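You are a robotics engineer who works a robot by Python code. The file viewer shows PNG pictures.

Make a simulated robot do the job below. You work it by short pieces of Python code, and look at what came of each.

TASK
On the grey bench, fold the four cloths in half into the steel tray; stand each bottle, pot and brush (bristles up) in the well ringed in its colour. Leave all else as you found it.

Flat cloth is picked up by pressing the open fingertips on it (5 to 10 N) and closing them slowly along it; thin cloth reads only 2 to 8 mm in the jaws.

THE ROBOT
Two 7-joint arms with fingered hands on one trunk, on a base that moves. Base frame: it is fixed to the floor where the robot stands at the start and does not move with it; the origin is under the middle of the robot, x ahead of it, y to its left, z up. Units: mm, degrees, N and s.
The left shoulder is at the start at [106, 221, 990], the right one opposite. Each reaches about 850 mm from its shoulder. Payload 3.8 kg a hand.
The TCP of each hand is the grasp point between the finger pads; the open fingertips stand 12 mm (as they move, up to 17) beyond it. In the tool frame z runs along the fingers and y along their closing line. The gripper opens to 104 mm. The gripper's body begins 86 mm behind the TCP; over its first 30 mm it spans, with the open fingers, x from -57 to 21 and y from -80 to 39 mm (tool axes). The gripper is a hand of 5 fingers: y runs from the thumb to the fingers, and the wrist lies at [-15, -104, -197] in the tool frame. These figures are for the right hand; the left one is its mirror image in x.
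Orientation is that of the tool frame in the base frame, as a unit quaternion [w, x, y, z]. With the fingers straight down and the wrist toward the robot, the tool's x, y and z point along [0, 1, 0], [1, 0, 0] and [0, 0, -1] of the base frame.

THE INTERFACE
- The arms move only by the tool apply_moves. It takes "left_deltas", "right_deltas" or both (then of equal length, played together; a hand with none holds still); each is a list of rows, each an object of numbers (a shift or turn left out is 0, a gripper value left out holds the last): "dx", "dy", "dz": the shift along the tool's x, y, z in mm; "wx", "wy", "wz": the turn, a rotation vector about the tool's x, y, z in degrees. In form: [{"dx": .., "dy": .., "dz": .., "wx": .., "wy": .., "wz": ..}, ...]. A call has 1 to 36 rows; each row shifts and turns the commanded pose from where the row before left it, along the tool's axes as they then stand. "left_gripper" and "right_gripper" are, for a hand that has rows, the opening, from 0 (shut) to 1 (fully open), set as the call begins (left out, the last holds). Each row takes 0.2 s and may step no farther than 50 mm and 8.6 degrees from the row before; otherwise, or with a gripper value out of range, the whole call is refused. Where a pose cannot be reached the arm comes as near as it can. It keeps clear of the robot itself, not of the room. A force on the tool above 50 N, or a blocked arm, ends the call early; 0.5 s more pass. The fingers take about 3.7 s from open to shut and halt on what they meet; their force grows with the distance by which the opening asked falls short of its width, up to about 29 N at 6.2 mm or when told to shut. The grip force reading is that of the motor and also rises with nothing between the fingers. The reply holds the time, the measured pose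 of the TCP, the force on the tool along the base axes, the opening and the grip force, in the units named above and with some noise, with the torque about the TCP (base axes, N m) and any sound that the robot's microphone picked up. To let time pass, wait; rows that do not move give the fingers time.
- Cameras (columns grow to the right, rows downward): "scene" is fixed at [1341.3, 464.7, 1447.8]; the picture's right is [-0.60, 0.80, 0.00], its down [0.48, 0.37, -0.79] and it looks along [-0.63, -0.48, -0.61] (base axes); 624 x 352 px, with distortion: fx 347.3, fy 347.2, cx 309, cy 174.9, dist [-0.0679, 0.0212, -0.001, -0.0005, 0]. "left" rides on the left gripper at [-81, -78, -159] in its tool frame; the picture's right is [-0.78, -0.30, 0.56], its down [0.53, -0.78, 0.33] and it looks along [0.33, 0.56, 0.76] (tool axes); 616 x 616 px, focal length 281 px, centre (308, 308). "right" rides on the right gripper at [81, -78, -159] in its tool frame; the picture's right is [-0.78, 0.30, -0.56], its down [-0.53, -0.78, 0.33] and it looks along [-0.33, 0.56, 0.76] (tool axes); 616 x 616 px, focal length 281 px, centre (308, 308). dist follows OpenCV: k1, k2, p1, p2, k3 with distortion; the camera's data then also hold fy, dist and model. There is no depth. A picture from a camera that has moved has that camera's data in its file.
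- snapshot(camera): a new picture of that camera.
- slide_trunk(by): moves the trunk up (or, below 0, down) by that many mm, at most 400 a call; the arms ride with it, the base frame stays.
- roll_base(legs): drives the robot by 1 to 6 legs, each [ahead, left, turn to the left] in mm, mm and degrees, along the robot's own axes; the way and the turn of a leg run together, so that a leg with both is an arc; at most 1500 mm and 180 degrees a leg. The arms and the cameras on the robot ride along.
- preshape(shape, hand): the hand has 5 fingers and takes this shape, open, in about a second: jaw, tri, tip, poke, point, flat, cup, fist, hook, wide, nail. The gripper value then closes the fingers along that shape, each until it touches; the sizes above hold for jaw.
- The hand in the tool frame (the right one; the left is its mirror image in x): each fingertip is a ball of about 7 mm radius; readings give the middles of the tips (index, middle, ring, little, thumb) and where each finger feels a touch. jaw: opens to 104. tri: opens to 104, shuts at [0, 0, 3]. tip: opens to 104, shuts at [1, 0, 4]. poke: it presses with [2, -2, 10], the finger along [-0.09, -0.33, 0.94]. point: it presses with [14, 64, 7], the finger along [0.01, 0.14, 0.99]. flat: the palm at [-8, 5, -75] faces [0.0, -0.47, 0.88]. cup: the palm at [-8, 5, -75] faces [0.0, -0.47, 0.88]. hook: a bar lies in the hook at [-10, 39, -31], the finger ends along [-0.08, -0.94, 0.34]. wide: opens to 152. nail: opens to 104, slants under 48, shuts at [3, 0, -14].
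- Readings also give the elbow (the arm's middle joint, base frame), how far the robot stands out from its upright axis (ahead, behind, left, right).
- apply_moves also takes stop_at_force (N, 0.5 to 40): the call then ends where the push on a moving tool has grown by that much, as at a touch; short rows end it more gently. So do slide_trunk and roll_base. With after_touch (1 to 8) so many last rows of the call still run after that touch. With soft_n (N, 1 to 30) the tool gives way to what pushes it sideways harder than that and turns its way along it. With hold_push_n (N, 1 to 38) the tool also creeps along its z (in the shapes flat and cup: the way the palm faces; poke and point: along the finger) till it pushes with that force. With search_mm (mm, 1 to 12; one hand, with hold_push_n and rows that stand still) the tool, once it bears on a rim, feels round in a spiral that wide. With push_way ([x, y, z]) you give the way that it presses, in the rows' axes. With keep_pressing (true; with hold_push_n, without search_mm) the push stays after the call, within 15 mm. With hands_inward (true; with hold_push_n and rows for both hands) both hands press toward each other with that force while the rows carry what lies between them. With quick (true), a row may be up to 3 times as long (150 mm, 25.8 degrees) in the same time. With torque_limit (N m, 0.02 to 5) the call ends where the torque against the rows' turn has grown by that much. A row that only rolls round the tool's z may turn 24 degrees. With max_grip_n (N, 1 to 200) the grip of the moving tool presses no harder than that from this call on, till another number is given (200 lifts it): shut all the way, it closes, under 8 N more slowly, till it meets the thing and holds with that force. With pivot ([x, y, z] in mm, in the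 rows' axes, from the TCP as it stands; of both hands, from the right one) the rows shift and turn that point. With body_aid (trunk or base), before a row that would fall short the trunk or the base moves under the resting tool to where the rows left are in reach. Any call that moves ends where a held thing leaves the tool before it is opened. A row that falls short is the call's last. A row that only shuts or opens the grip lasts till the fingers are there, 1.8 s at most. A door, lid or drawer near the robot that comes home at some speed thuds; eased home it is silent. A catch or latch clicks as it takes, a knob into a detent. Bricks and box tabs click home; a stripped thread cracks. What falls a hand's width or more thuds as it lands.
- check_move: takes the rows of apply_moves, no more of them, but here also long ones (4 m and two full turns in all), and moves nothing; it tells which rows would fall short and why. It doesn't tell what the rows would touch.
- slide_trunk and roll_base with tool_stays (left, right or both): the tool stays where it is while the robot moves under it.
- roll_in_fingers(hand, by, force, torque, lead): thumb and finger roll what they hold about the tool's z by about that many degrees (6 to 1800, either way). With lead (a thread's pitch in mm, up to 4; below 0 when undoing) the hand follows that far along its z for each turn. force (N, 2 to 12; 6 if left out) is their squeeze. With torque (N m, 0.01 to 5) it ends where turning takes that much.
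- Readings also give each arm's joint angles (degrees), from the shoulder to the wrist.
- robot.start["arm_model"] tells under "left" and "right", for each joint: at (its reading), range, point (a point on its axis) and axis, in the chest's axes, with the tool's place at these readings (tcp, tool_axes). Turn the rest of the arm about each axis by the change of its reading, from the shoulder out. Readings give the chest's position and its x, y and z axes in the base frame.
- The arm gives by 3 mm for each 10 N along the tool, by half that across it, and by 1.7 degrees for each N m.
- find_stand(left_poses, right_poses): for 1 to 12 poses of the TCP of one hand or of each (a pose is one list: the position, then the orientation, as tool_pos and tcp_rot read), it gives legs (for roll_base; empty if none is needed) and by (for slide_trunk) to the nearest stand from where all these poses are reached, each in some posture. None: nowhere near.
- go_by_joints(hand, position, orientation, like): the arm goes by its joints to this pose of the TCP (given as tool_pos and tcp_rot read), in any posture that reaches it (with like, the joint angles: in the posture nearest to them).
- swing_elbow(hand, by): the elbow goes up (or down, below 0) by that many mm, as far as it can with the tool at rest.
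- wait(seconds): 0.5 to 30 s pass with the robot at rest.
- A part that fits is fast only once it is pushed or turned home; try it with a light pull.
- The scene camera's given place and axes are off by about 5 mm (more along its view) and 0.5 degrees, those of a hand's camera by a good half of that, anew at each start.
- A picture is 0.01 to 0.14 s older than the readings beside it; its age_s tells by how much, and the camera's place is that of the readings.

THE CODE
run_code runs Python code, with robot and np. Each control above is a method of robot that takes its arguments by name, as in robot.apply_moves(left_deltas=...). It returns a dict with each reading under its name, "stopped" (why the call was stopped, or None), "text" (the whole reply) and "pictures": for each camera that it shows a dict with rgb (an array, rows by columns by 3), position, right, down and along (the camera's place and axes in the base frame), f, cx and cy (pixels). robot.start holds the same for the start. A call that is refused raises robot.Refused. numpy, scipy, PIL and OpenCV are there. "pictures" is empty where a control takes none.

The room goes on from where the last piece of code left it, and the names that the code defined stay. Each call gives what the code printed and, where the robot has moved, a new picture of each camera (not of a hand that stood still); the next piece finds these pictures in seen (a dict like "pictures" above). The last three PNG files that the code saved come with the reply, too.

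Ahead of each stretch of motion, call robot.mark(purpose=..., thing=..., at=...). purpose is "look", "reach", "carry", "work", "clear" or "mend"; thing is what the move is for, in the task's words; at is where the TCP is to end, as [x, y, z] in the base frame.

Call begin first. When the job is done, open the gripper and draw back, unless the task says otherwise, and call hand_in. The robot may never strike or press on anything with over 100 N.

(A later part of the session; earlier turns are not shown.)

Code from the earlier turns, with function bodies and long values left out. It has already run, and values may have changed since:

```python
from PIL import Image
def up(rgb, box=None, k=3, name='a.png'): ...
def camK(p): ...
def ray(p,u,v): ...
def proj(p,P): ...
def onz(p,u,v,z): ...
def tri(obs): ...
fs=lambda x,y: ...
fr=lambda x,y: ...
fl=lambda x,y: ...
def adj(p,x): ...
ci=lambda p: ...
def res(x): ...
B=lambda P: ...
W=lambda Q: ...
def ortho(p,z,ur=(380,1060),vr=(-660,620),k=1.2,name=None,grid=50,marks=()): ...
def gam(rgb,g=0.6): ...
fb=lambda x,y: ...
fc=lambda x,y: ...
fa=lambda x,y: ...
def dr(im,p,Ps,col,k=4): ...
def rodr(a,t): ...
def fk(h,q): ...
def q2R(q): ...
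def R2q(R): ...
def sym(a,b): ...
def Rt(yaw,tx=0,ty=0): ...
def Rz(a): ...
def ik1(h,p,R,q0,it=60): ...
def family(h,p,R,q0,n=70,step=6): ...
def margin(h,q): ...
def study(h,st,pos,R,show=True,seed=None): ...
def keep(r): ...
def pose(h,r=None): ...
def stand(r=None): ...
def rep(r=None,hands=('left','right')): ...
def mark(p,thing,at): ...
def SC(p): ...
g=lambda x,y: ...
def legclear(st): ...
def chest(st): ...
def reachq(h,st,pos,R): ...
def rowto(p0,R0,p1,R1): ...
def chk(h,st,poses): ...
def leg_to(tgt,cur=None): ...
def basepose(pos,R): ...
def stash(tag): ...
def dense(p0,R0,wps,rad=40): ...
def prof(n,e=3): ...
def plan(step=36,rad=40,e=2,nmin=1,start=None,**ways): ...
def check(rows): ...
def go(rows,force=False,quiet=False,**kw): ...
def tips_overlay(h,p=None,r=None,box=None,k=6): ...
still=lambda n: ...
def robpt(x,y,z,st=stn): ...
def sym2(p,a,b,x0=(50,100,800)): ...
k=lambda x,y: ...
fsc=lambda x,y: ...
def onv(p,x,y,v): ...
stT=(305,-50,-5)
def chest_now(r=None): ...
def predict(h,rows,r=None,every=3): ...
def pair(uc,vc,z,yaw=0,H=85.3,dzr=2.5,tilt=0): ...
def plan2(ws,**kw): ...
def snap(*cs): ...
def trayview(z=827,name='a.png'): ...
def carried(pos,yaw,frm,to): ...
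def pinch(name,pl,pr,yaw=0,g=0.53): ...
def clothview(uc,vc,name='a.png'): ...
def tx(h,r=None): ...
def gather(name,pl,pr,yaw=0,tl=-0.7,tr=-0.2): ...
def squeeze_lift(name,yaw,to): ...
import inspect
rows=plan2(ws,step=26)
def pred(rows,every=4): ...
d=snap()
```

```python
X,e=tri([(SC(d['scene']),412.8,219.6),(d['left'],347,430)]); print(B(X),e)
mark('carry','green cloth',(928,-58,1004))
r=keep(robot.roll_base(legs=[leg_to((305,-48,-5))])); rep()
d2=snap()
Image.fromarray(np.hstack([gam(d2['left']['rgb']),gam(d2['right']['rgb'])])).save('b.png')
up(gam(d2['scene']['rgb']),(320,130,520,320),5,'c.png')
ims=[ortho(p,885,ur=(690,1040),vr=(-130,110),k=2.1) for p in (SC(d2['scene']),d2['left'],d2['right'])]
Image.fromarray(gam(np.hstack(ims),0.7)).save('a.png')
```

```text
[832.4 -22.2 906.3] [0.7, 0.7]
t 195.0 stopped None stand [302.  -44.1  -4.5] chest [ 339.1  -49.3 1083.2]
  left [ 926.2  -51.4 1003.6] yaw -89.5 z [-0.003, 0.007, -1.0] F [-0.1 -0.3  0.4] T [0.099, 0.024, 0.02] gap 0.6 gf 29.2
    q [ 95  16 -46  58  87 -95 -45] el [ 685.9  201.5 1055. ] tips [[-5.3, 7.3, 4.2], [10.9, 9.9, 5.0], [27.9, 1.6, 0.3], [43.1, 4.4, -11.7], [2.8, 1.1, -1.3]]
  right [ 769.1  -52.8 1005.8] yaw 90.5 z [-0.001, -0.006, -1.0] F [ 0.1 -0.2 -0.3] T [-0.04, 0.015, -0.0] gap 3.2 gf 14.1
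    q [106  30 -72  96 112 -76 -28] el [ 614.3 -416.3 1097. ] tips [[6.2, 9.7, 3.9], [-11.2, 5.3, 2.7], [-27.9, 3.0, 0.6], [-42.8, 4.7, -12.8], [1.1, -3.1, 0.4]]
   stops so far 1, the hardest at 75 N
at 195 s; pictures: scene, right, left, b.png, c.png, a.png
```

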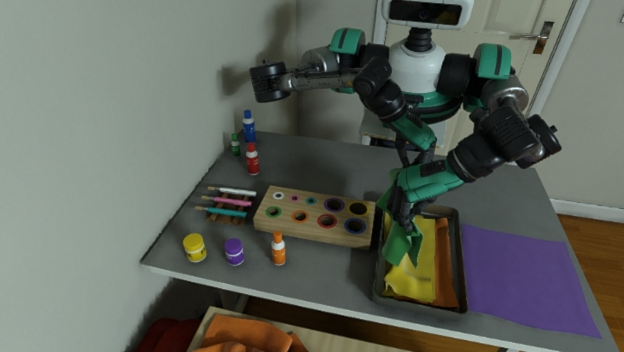

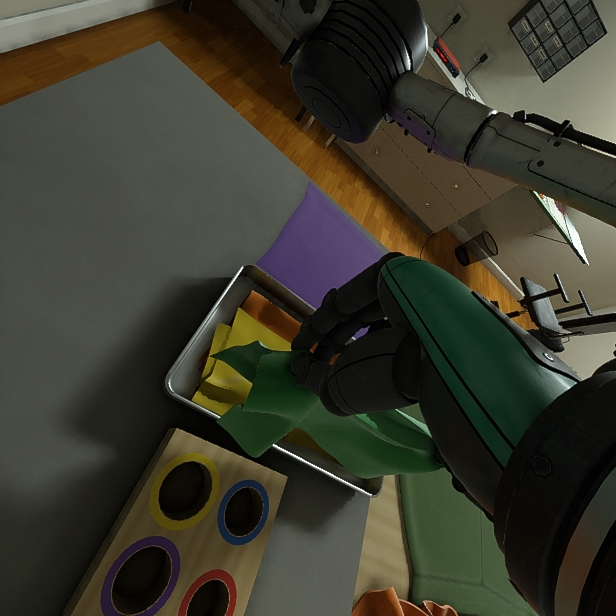

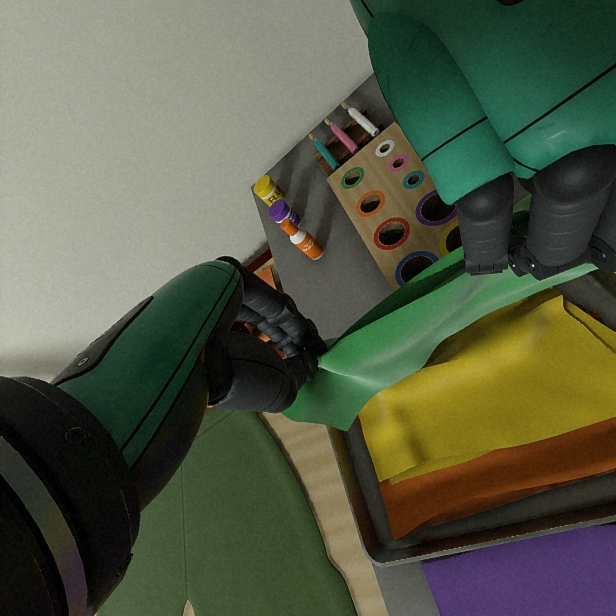

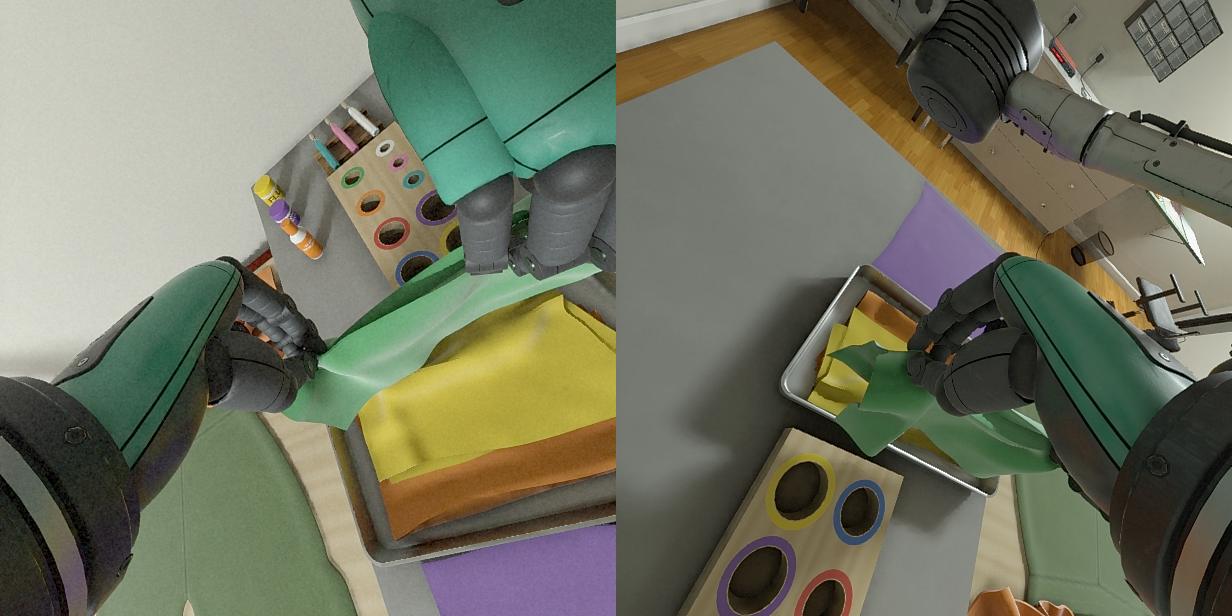

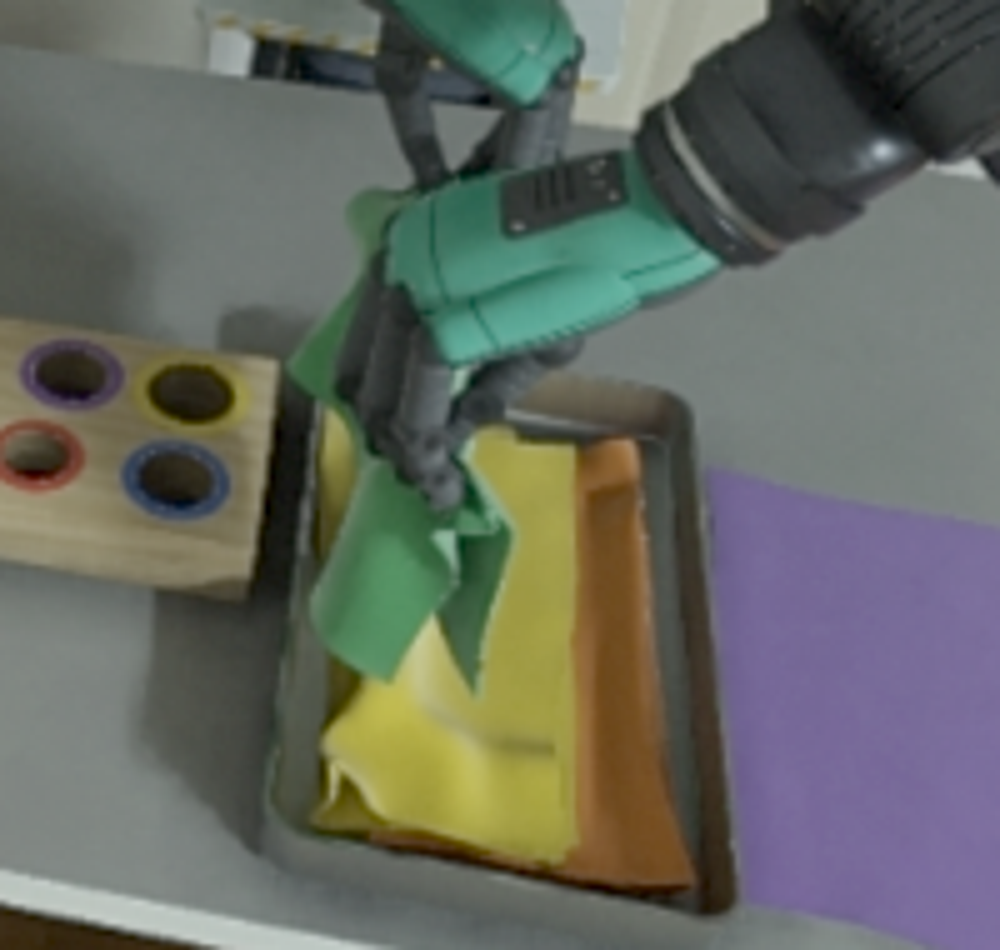

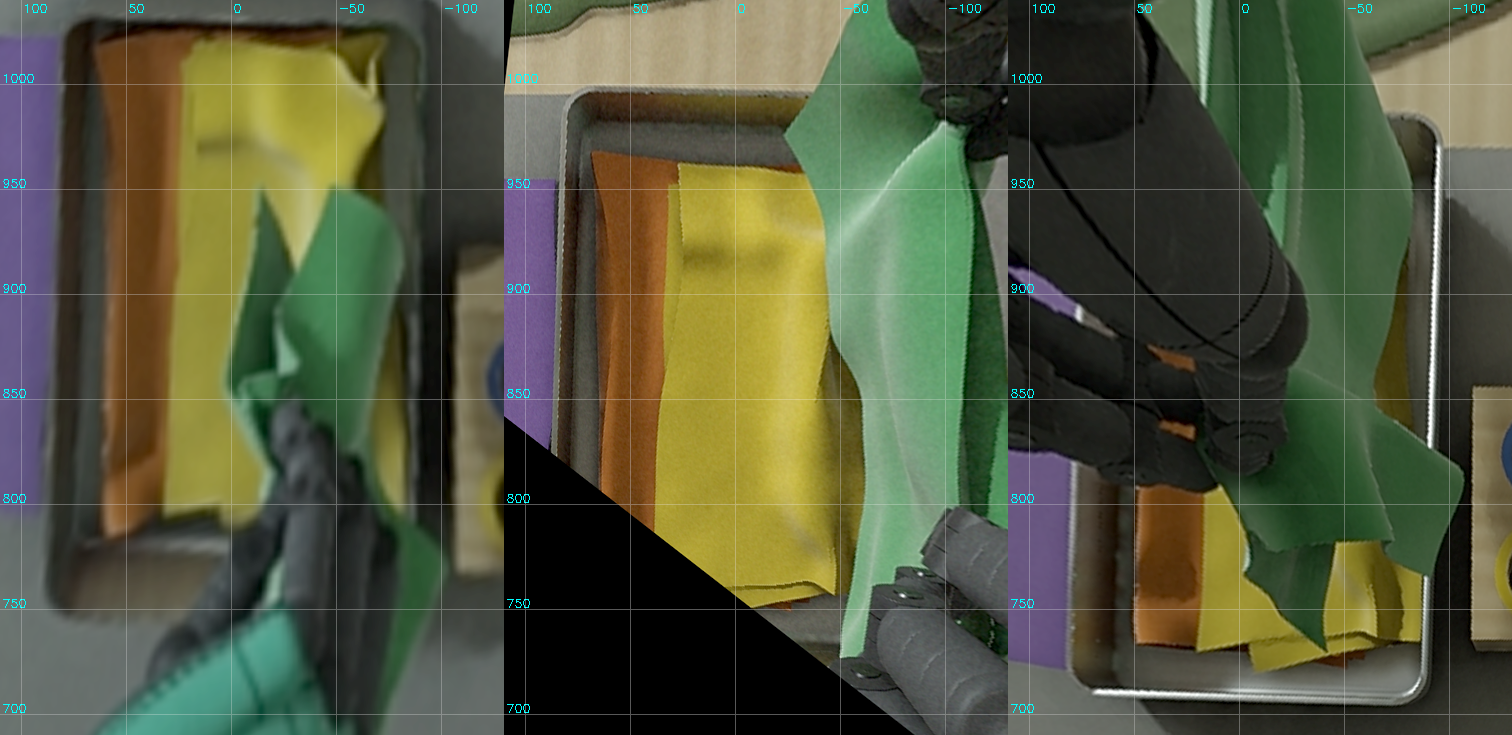

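```python
o=dict(H=78.8,dzr=2)
rows=plan2([(853,-64,972,o),(854,-36,932,o),(854,4,897,o),(854,40,878,o)],step=16,rad=25)
print(len(rows['left_deltas'])); pred(rows)
mark('work','green cloth',(933,40,878))
r=go(rows)
d=trayview(840)
```

```text
14
left 0 [927.  -53.2 999.1] [ 95  15 -46  58  87 -95 -45] el [ 687.  201. 1053.] wr [ 942.   50. 1197.]
left 4 [932.3 -49.9 951.9] [ 90  17 -47  59  86 -91 -48] el [ 683.  208. 1028.] wr [ 947.   55. 1149.]
left 8 [932.8  -9.8 909.1] [ 84  23 -46  64  87 -90 -52] el [ 671.  239. 1002.] wr [ 948.   95. 1106.]
left 12 [932.8  35.6 880.3] [ 80  28 -45  66  88 -90 -57] el [658. 267. 987.] wr [ 948.  140. 1078.]
left 13 [932.8  40.  878. ] [ 79  29 -45  66  88 -90 -57] el [657. 269. 986.] wr [ 948.  144. 1075.]
right 0 [ 769.9  -54.4 1001.2] [105  31 -72  96 111 -76 -28] el [ 614. -418. 1094.] wr [ 786. -158. 1199.]
right 4 [774.7 -49.8 953.7] [101  31 -75  98 108 -71 -29] el [ 613. -421. 1072.] wr [ 790. -154. 1151.]
right 8 [775.2  -9.7 911. ] [ 98  26 -79  96 103 -66 -27] el [ 626. -395. 1057.] wr [ 790. -114. 1108.]
right 12 [775.2  35.7 882.3] [ 97  18 -82  91  99 -62 -25] el [ 639. -359. 1047.] wr [ 790.  -69. 1079.]
right 13 [775.2  40.  880. ] [ 97  17 -82  91  99 -62 -25] el [ 640. -356. 1046.] wr [ 790.  -64. 1077.]
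t 198.5 stopped None stand [301.8 -44.1  -4.5] chest [ 338.3  -49.3 1083.4]
  left [932.3  40.4 878.8] yaw -90.0 z [-0.001, -0.004, -1.0] F [-0.9 -0.4  0.3] T [0.072, 0.01, 0.02] gap 0.6 gf 29.2
    q [ 78  28 -43  66  87 -90 -57] el [655.  267.  983.1] tips [[-5.3, 7.3, 4.2], [10.9, 9.9, 5.0], [27.9, 1.6, 0.3], [43.1, 4.4, -11.7], [2.8, 1.1, -1.3]]
  right [774.2  40.3 880.3] yaw 89.9 z [0.002, 0.002, -1.0] F [ 1.  -0.1 -0.2] T [-0.044, 0.024, -0.02] gap 3.2 gf 14.0
    q [ 97  18 -82  91  99 -62 -25] el [ 638.3 -355.9 1047. ] tips [[6.2, 9.7, 3.9], [-11.2, 5.3, 2.7], [-27.9, 3.0, 0.6], [-42.8, 4.7, -12.8], [1.1, -3.1, 0.4]]
   left joints allow a turn about the tool's z of [40.0, -110.0]
   right joints allow a turn about the tool's z of [180.0, -90.0]
   stops so far 1, the hardest at 75 N
at 199 s; pictures: scene, right, left, a.png, c.png
```

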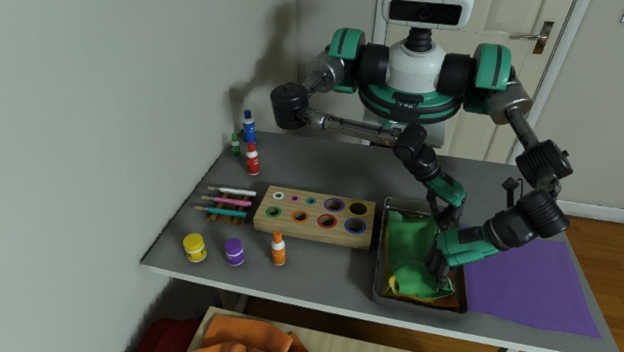

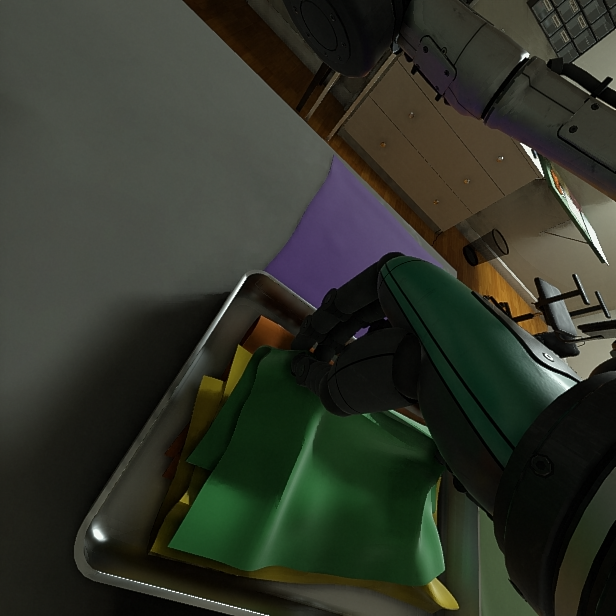

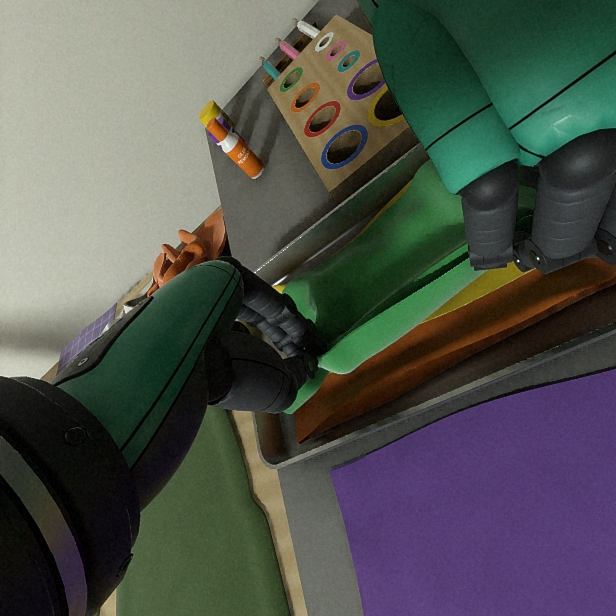

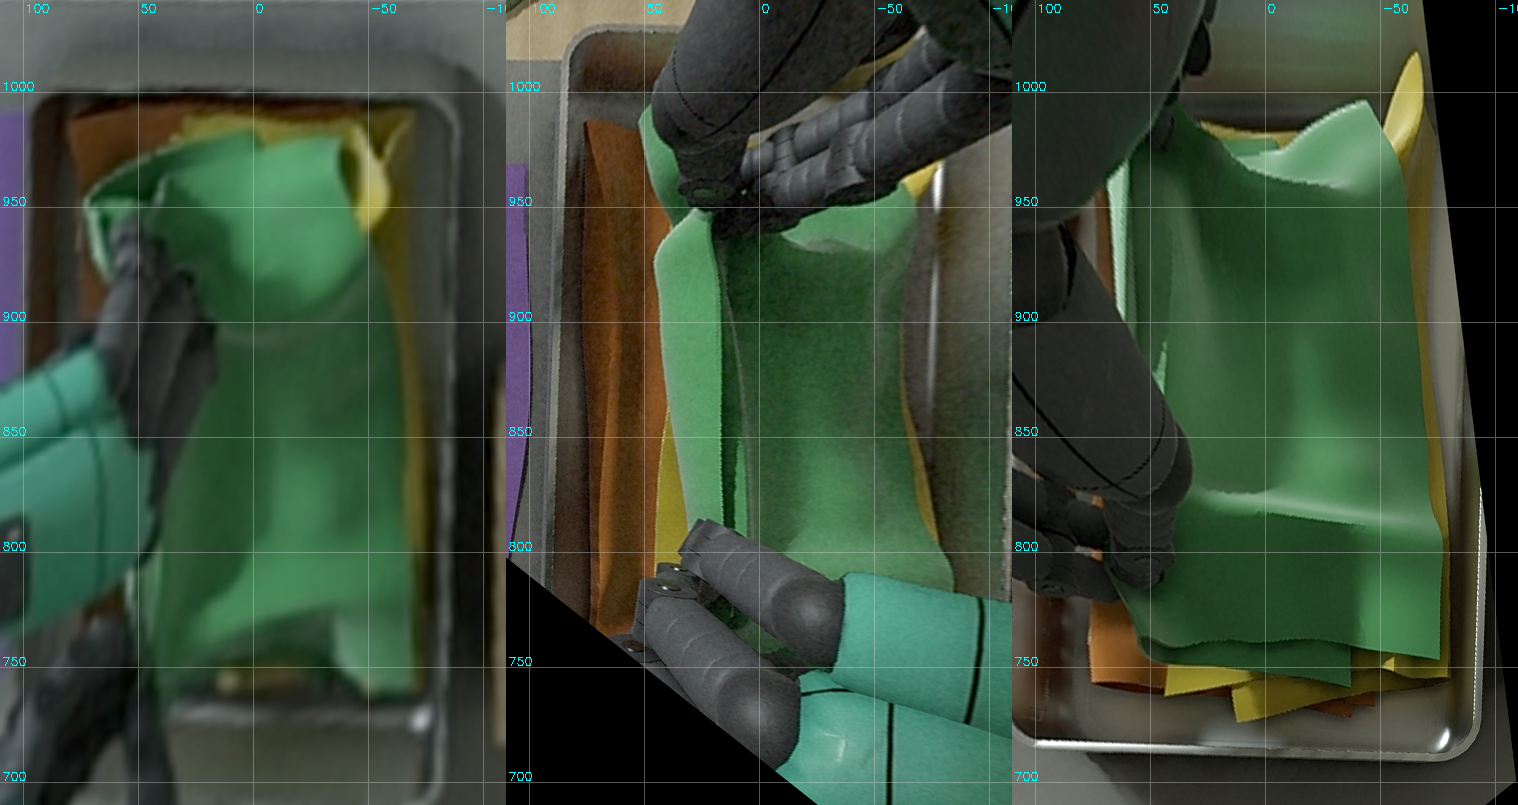

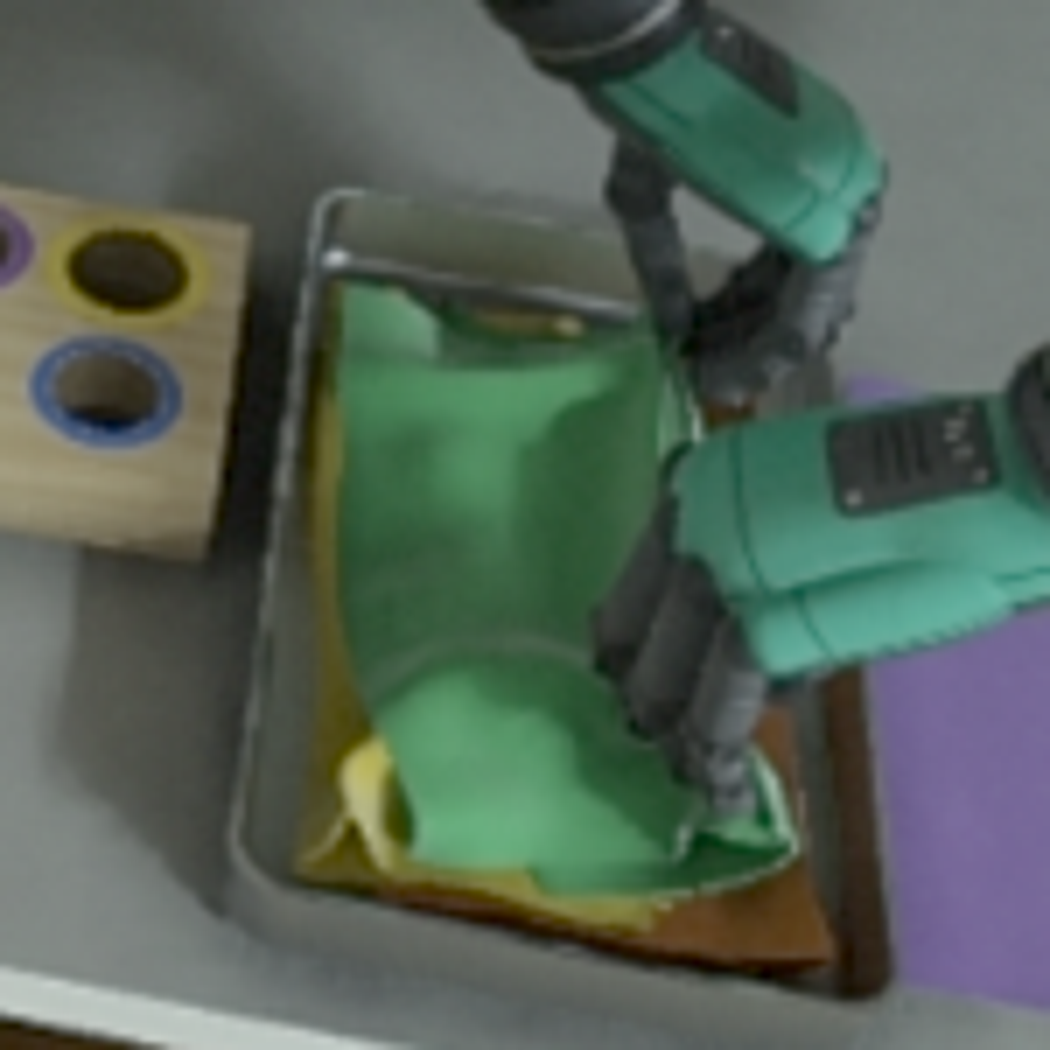

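```python
o=dict(H=78.8,dzr=2)
rows=plan2([(854,8,925,o),(854,-40,990,o),(854,-90,1006,o),(854,-132,996,o)],step=24,rad=30)
print(len(rows['left_deltas']),check(rows)); pred(rows)
mark('mend','green cloth',(933,-132,996))
r=go(rows)
d=snap()
Image.fromarray(np.hstack([gam(d['left']['rgb']),gam(d['right']['rgb'])])).save('b.png')
up(gam(d['scene']['rgb']),(300,130,500,320),5,'c.png')
```

```text
12 every row is in reach
left 0 [932.4  35.9 885.2] [ 79  28 -43  66  87 -91 -56] el [658. 264. 986.] wr [ 947.  141. 1082.]
left 4 [932.8 -13.8 954.6] [ 88  21 -44  61  86 -94 -50] el [ 678.  228. 1023.] wr [ 948.   91. 1152.]
left 8 [ 932.8  -86.8 1002.9] [ 97   9 -46  50  85 -93 -47] el [ 688.  169. 1065.] wr [ 948.   18. 1200.]
left 11 [ 932.8 -132.   996. ] [ 99   2 -48  43  83 -90 -47] el [ 686.  134. 1075.] wr [ 948.  -28. 1193.]
right 0 [774.3  35.9 886.7] [ 97  18 -82  91  99 -62 -25] el [ 638. -360. 1049.] wr [ 789.  -69. 1084.]
right 4 [775.2 -13.7 956.4] [102  25 -76  94 106 -70 -26] el [ 626. -393. 1076.] wr [ 790. -118. 1154.]
right 8 [ 775.2  -86.8 1004.9] [104  35 -71  97 113 -78 -31] el [ 602. -437. 1090.] wr [ 790. -191. 1202.]
right 11 [ 775.2 -132.   998. ] [103  41 -70  99 114 -80 -35] el [ 581. -464. 1083.] wr [ 790. -237. 1195.]
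t 201.6 stopped None stand [301.8 -44.1  -4.5] chest [ 338.2  -49.5 1083.3]
  left [ 932.1 -132.7  994.6] yaw -90.1 z [0.003, 0.003, -1.0] F [-0.3 -0.2  0.3] T [0.082, 0.037, 0.01] gap 0.6 gf 28.9
    q [ 99   2 -48  44  83 -90 -47] el [ 686.5  134.3 1072.9] tips [[-5.3, 7.3, 4.2], [10.9, 9.9, 5.0], [27.9, 1.6, 0.3], [43.1, 4.4, -11.7], [2.8, 1.1, -1.3]]
  right [ 776.3 -132.3  998.1] yaw 90.0 z [-0.003, 0.003, -1.0] F [-0.1  0.  -0.4] T [-0.032, -0.003, 0.02] gap 3.2 gf 13.7
    q [102  41 -69  98 114 -80 -35] el [ 580.8 -463.8 1080.9] tips [[6.2, 9.7, 3.9], [-11.2, 5.3, 2.7], [-27.9, 3.0, 0.6], [-42.8, 4.7, -12.8], [1.1, -3.1, 0.4]]
   left joints allow a turn about the tool's z of [10.0, -110.0]
   right joints allow a turn about the tool's z of [230.0, -120.0]
   stops so far 1, the hardest at 75 N
at 202 s; pictures: scene, right, left, b.png, c.png
```

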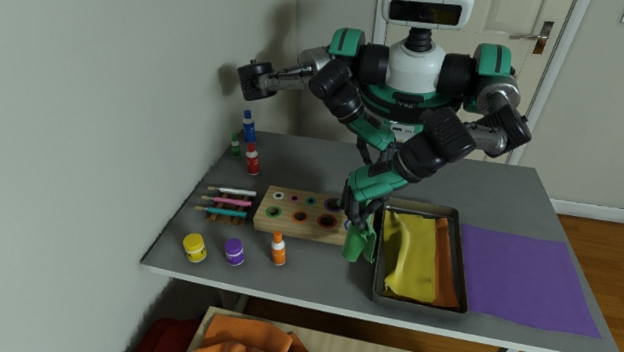

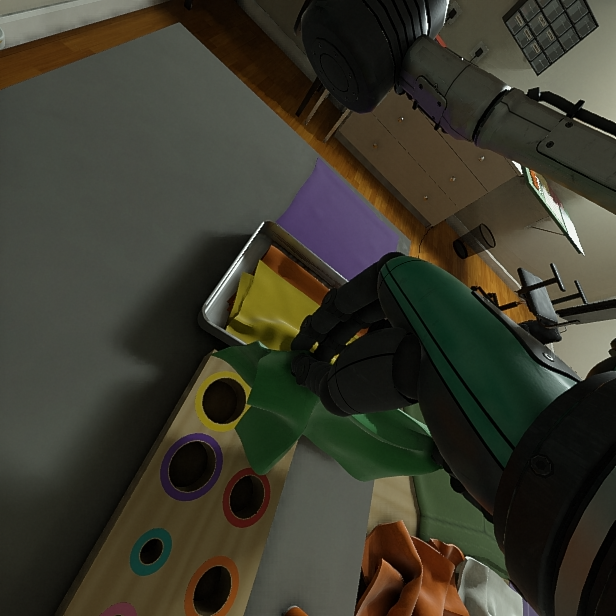

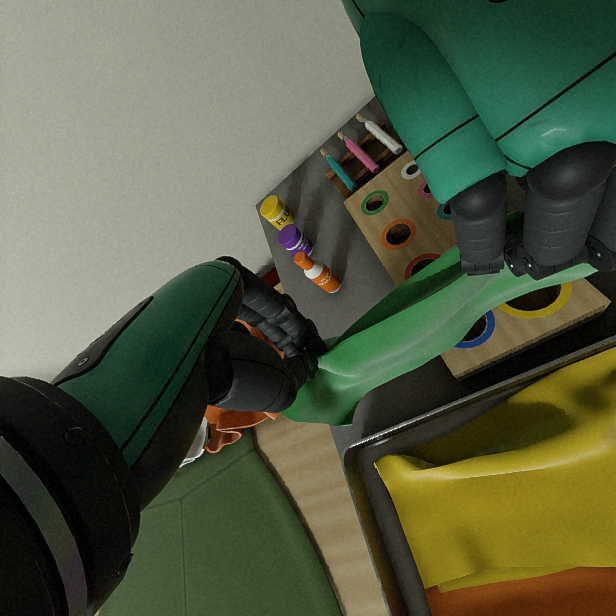

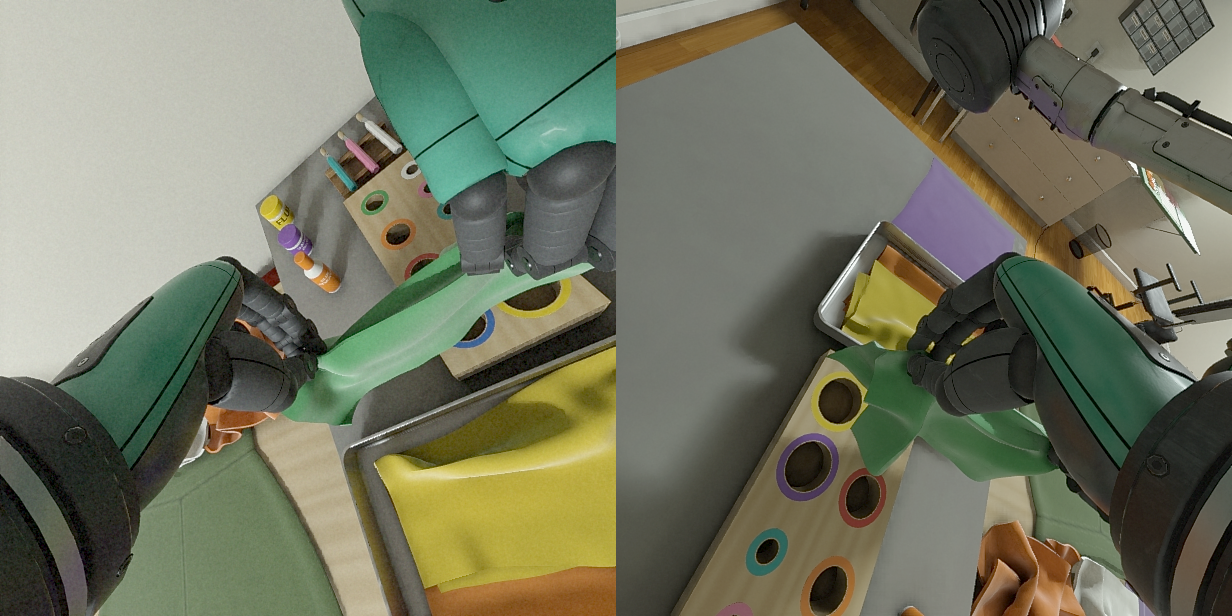

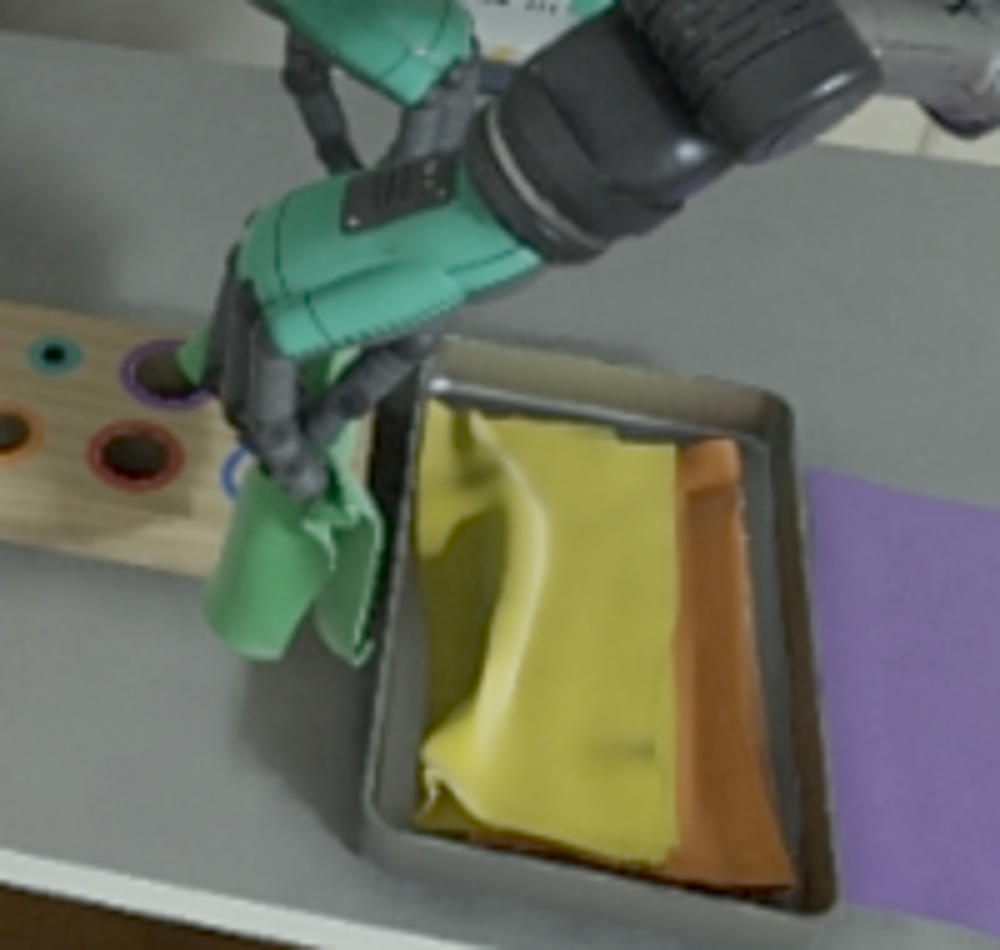

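```python
rows=plan2([(854,-124,972,o),(854,-100,942,o),(854,-58,908,o),(854,0,885,o),(854,40,875,o)],step=20,rad=25)
print(len(rows['left_deltas']))
mark('work','green cloth',(933,40,875))
r=go(rows)
d=trayview(842)
```

```text
14
t 205.1 stopped None stand [301.8 -44.1  -4.5] chest [ 338.6  -49.4 1082.9]
  left [933.   40.6 875.2] yaw -90.1 z [0.004, -0.001, -1.0] F [-1.2 -0.5  0.4] T [0.091, 0.041, 0.0] gap 0.6 gf 29.4
    q [ 78  28 -44  66  87 -90 -58] el [655.2 267.  981.9] tips [[-5.3, 7.3, 4.2], [10.9, 9.9, 5.0], [27.9, 1.6, 0.3], [43.1, 4.4, -11.7], [2.8, 1.1, -1.3]]
  right [774.7  39.9 876.2] yaw 90.0 z [0.0, 0.0, -1.0] F [ 0.9  0.  -0.1] T [-0.031, -0.003, -0.01] gap 2.9 gf 13.8
    q [ 95  17 -81  91  98 -63 -25] el [ 638.8 -355.1 1040. ] tips [[6.2, 9.7, 3.9], [-11.2, 5.3, 2.7], [-27.9, 3.0, 0.6], [-43.3, 4.4, -12.2], [0.1, -4.2, 2.2]]
   left joints allow a turn about the tool's z of [40.0, -110.0]
   right joints allow a turn about the tool's z of [180.0, -90.0]
   stops so far 1, the hardest at 75 N
at 205 s; pictures: scene, right, left, a.png, c.png
```

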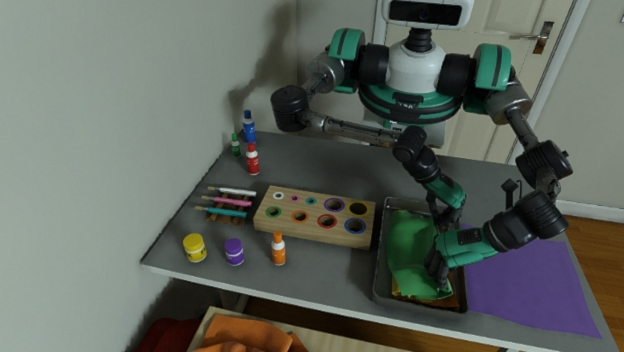

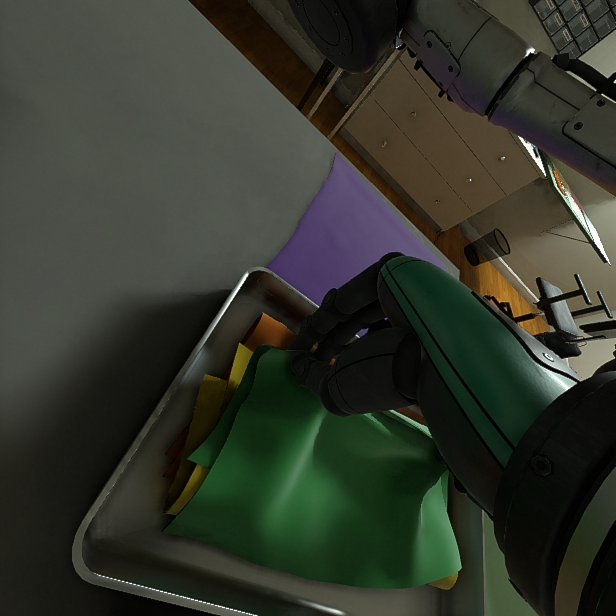

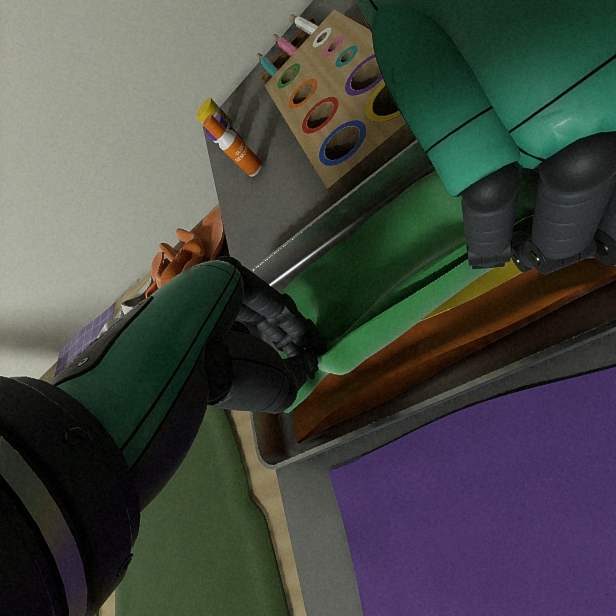

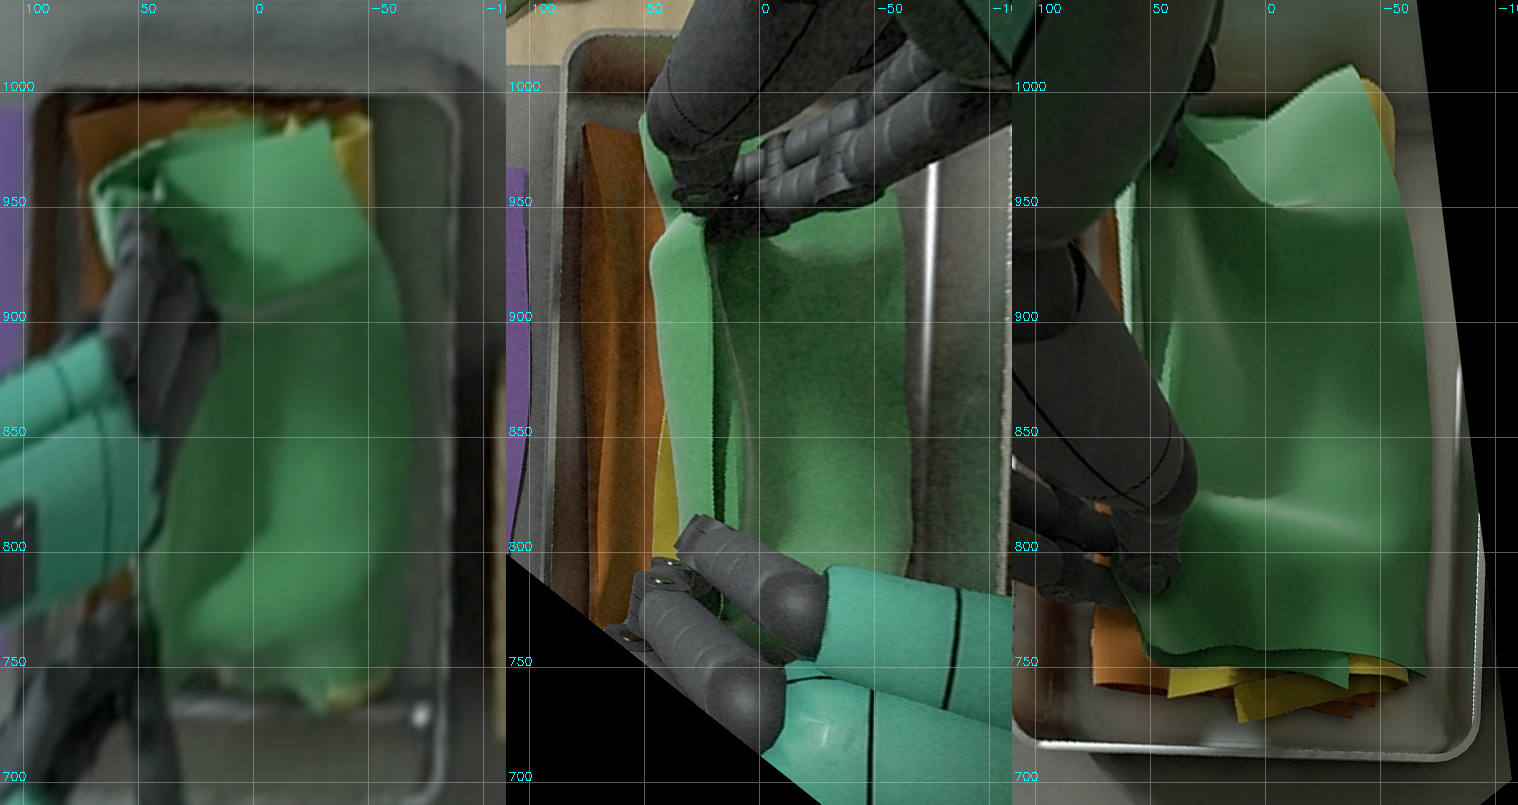

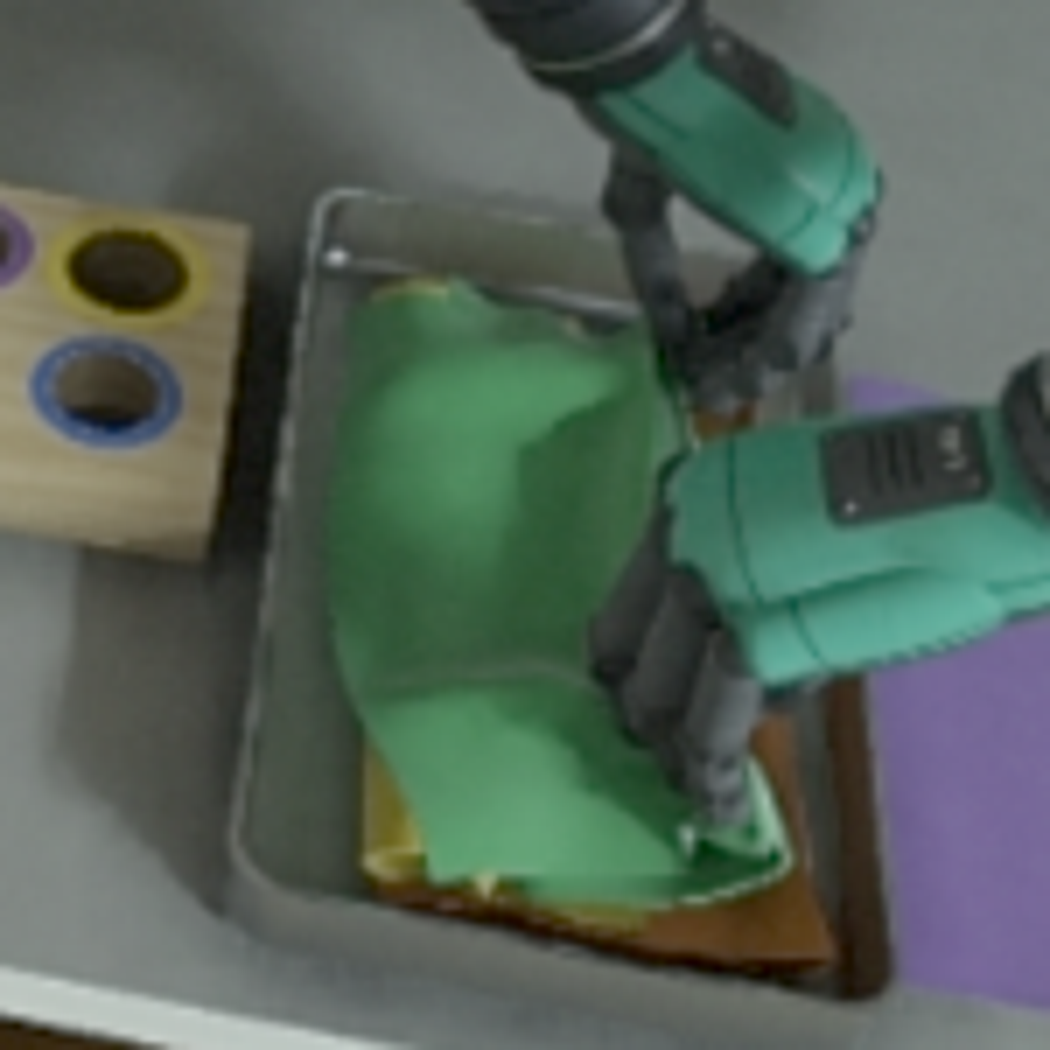

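```python
d=snap()
up(gam(d['right']['rgb'],0.5),(130,320,480,616),4,'a.png')
# average several scene frames
S=np.mean([robot.snapshot(camera='scene')['pictures']['scene']['rgb'].astype(float) for _ in range(6)],0).astype(np.uint8)
up(gam(S,0.7),(375,250,470,315),14,'b.png')
up(gam(d['left']['rgb'],0.55),(240,150,600,460),4,'c.png')
```

```text
at 205 s; pictures: a.png, b.png, c.png
```

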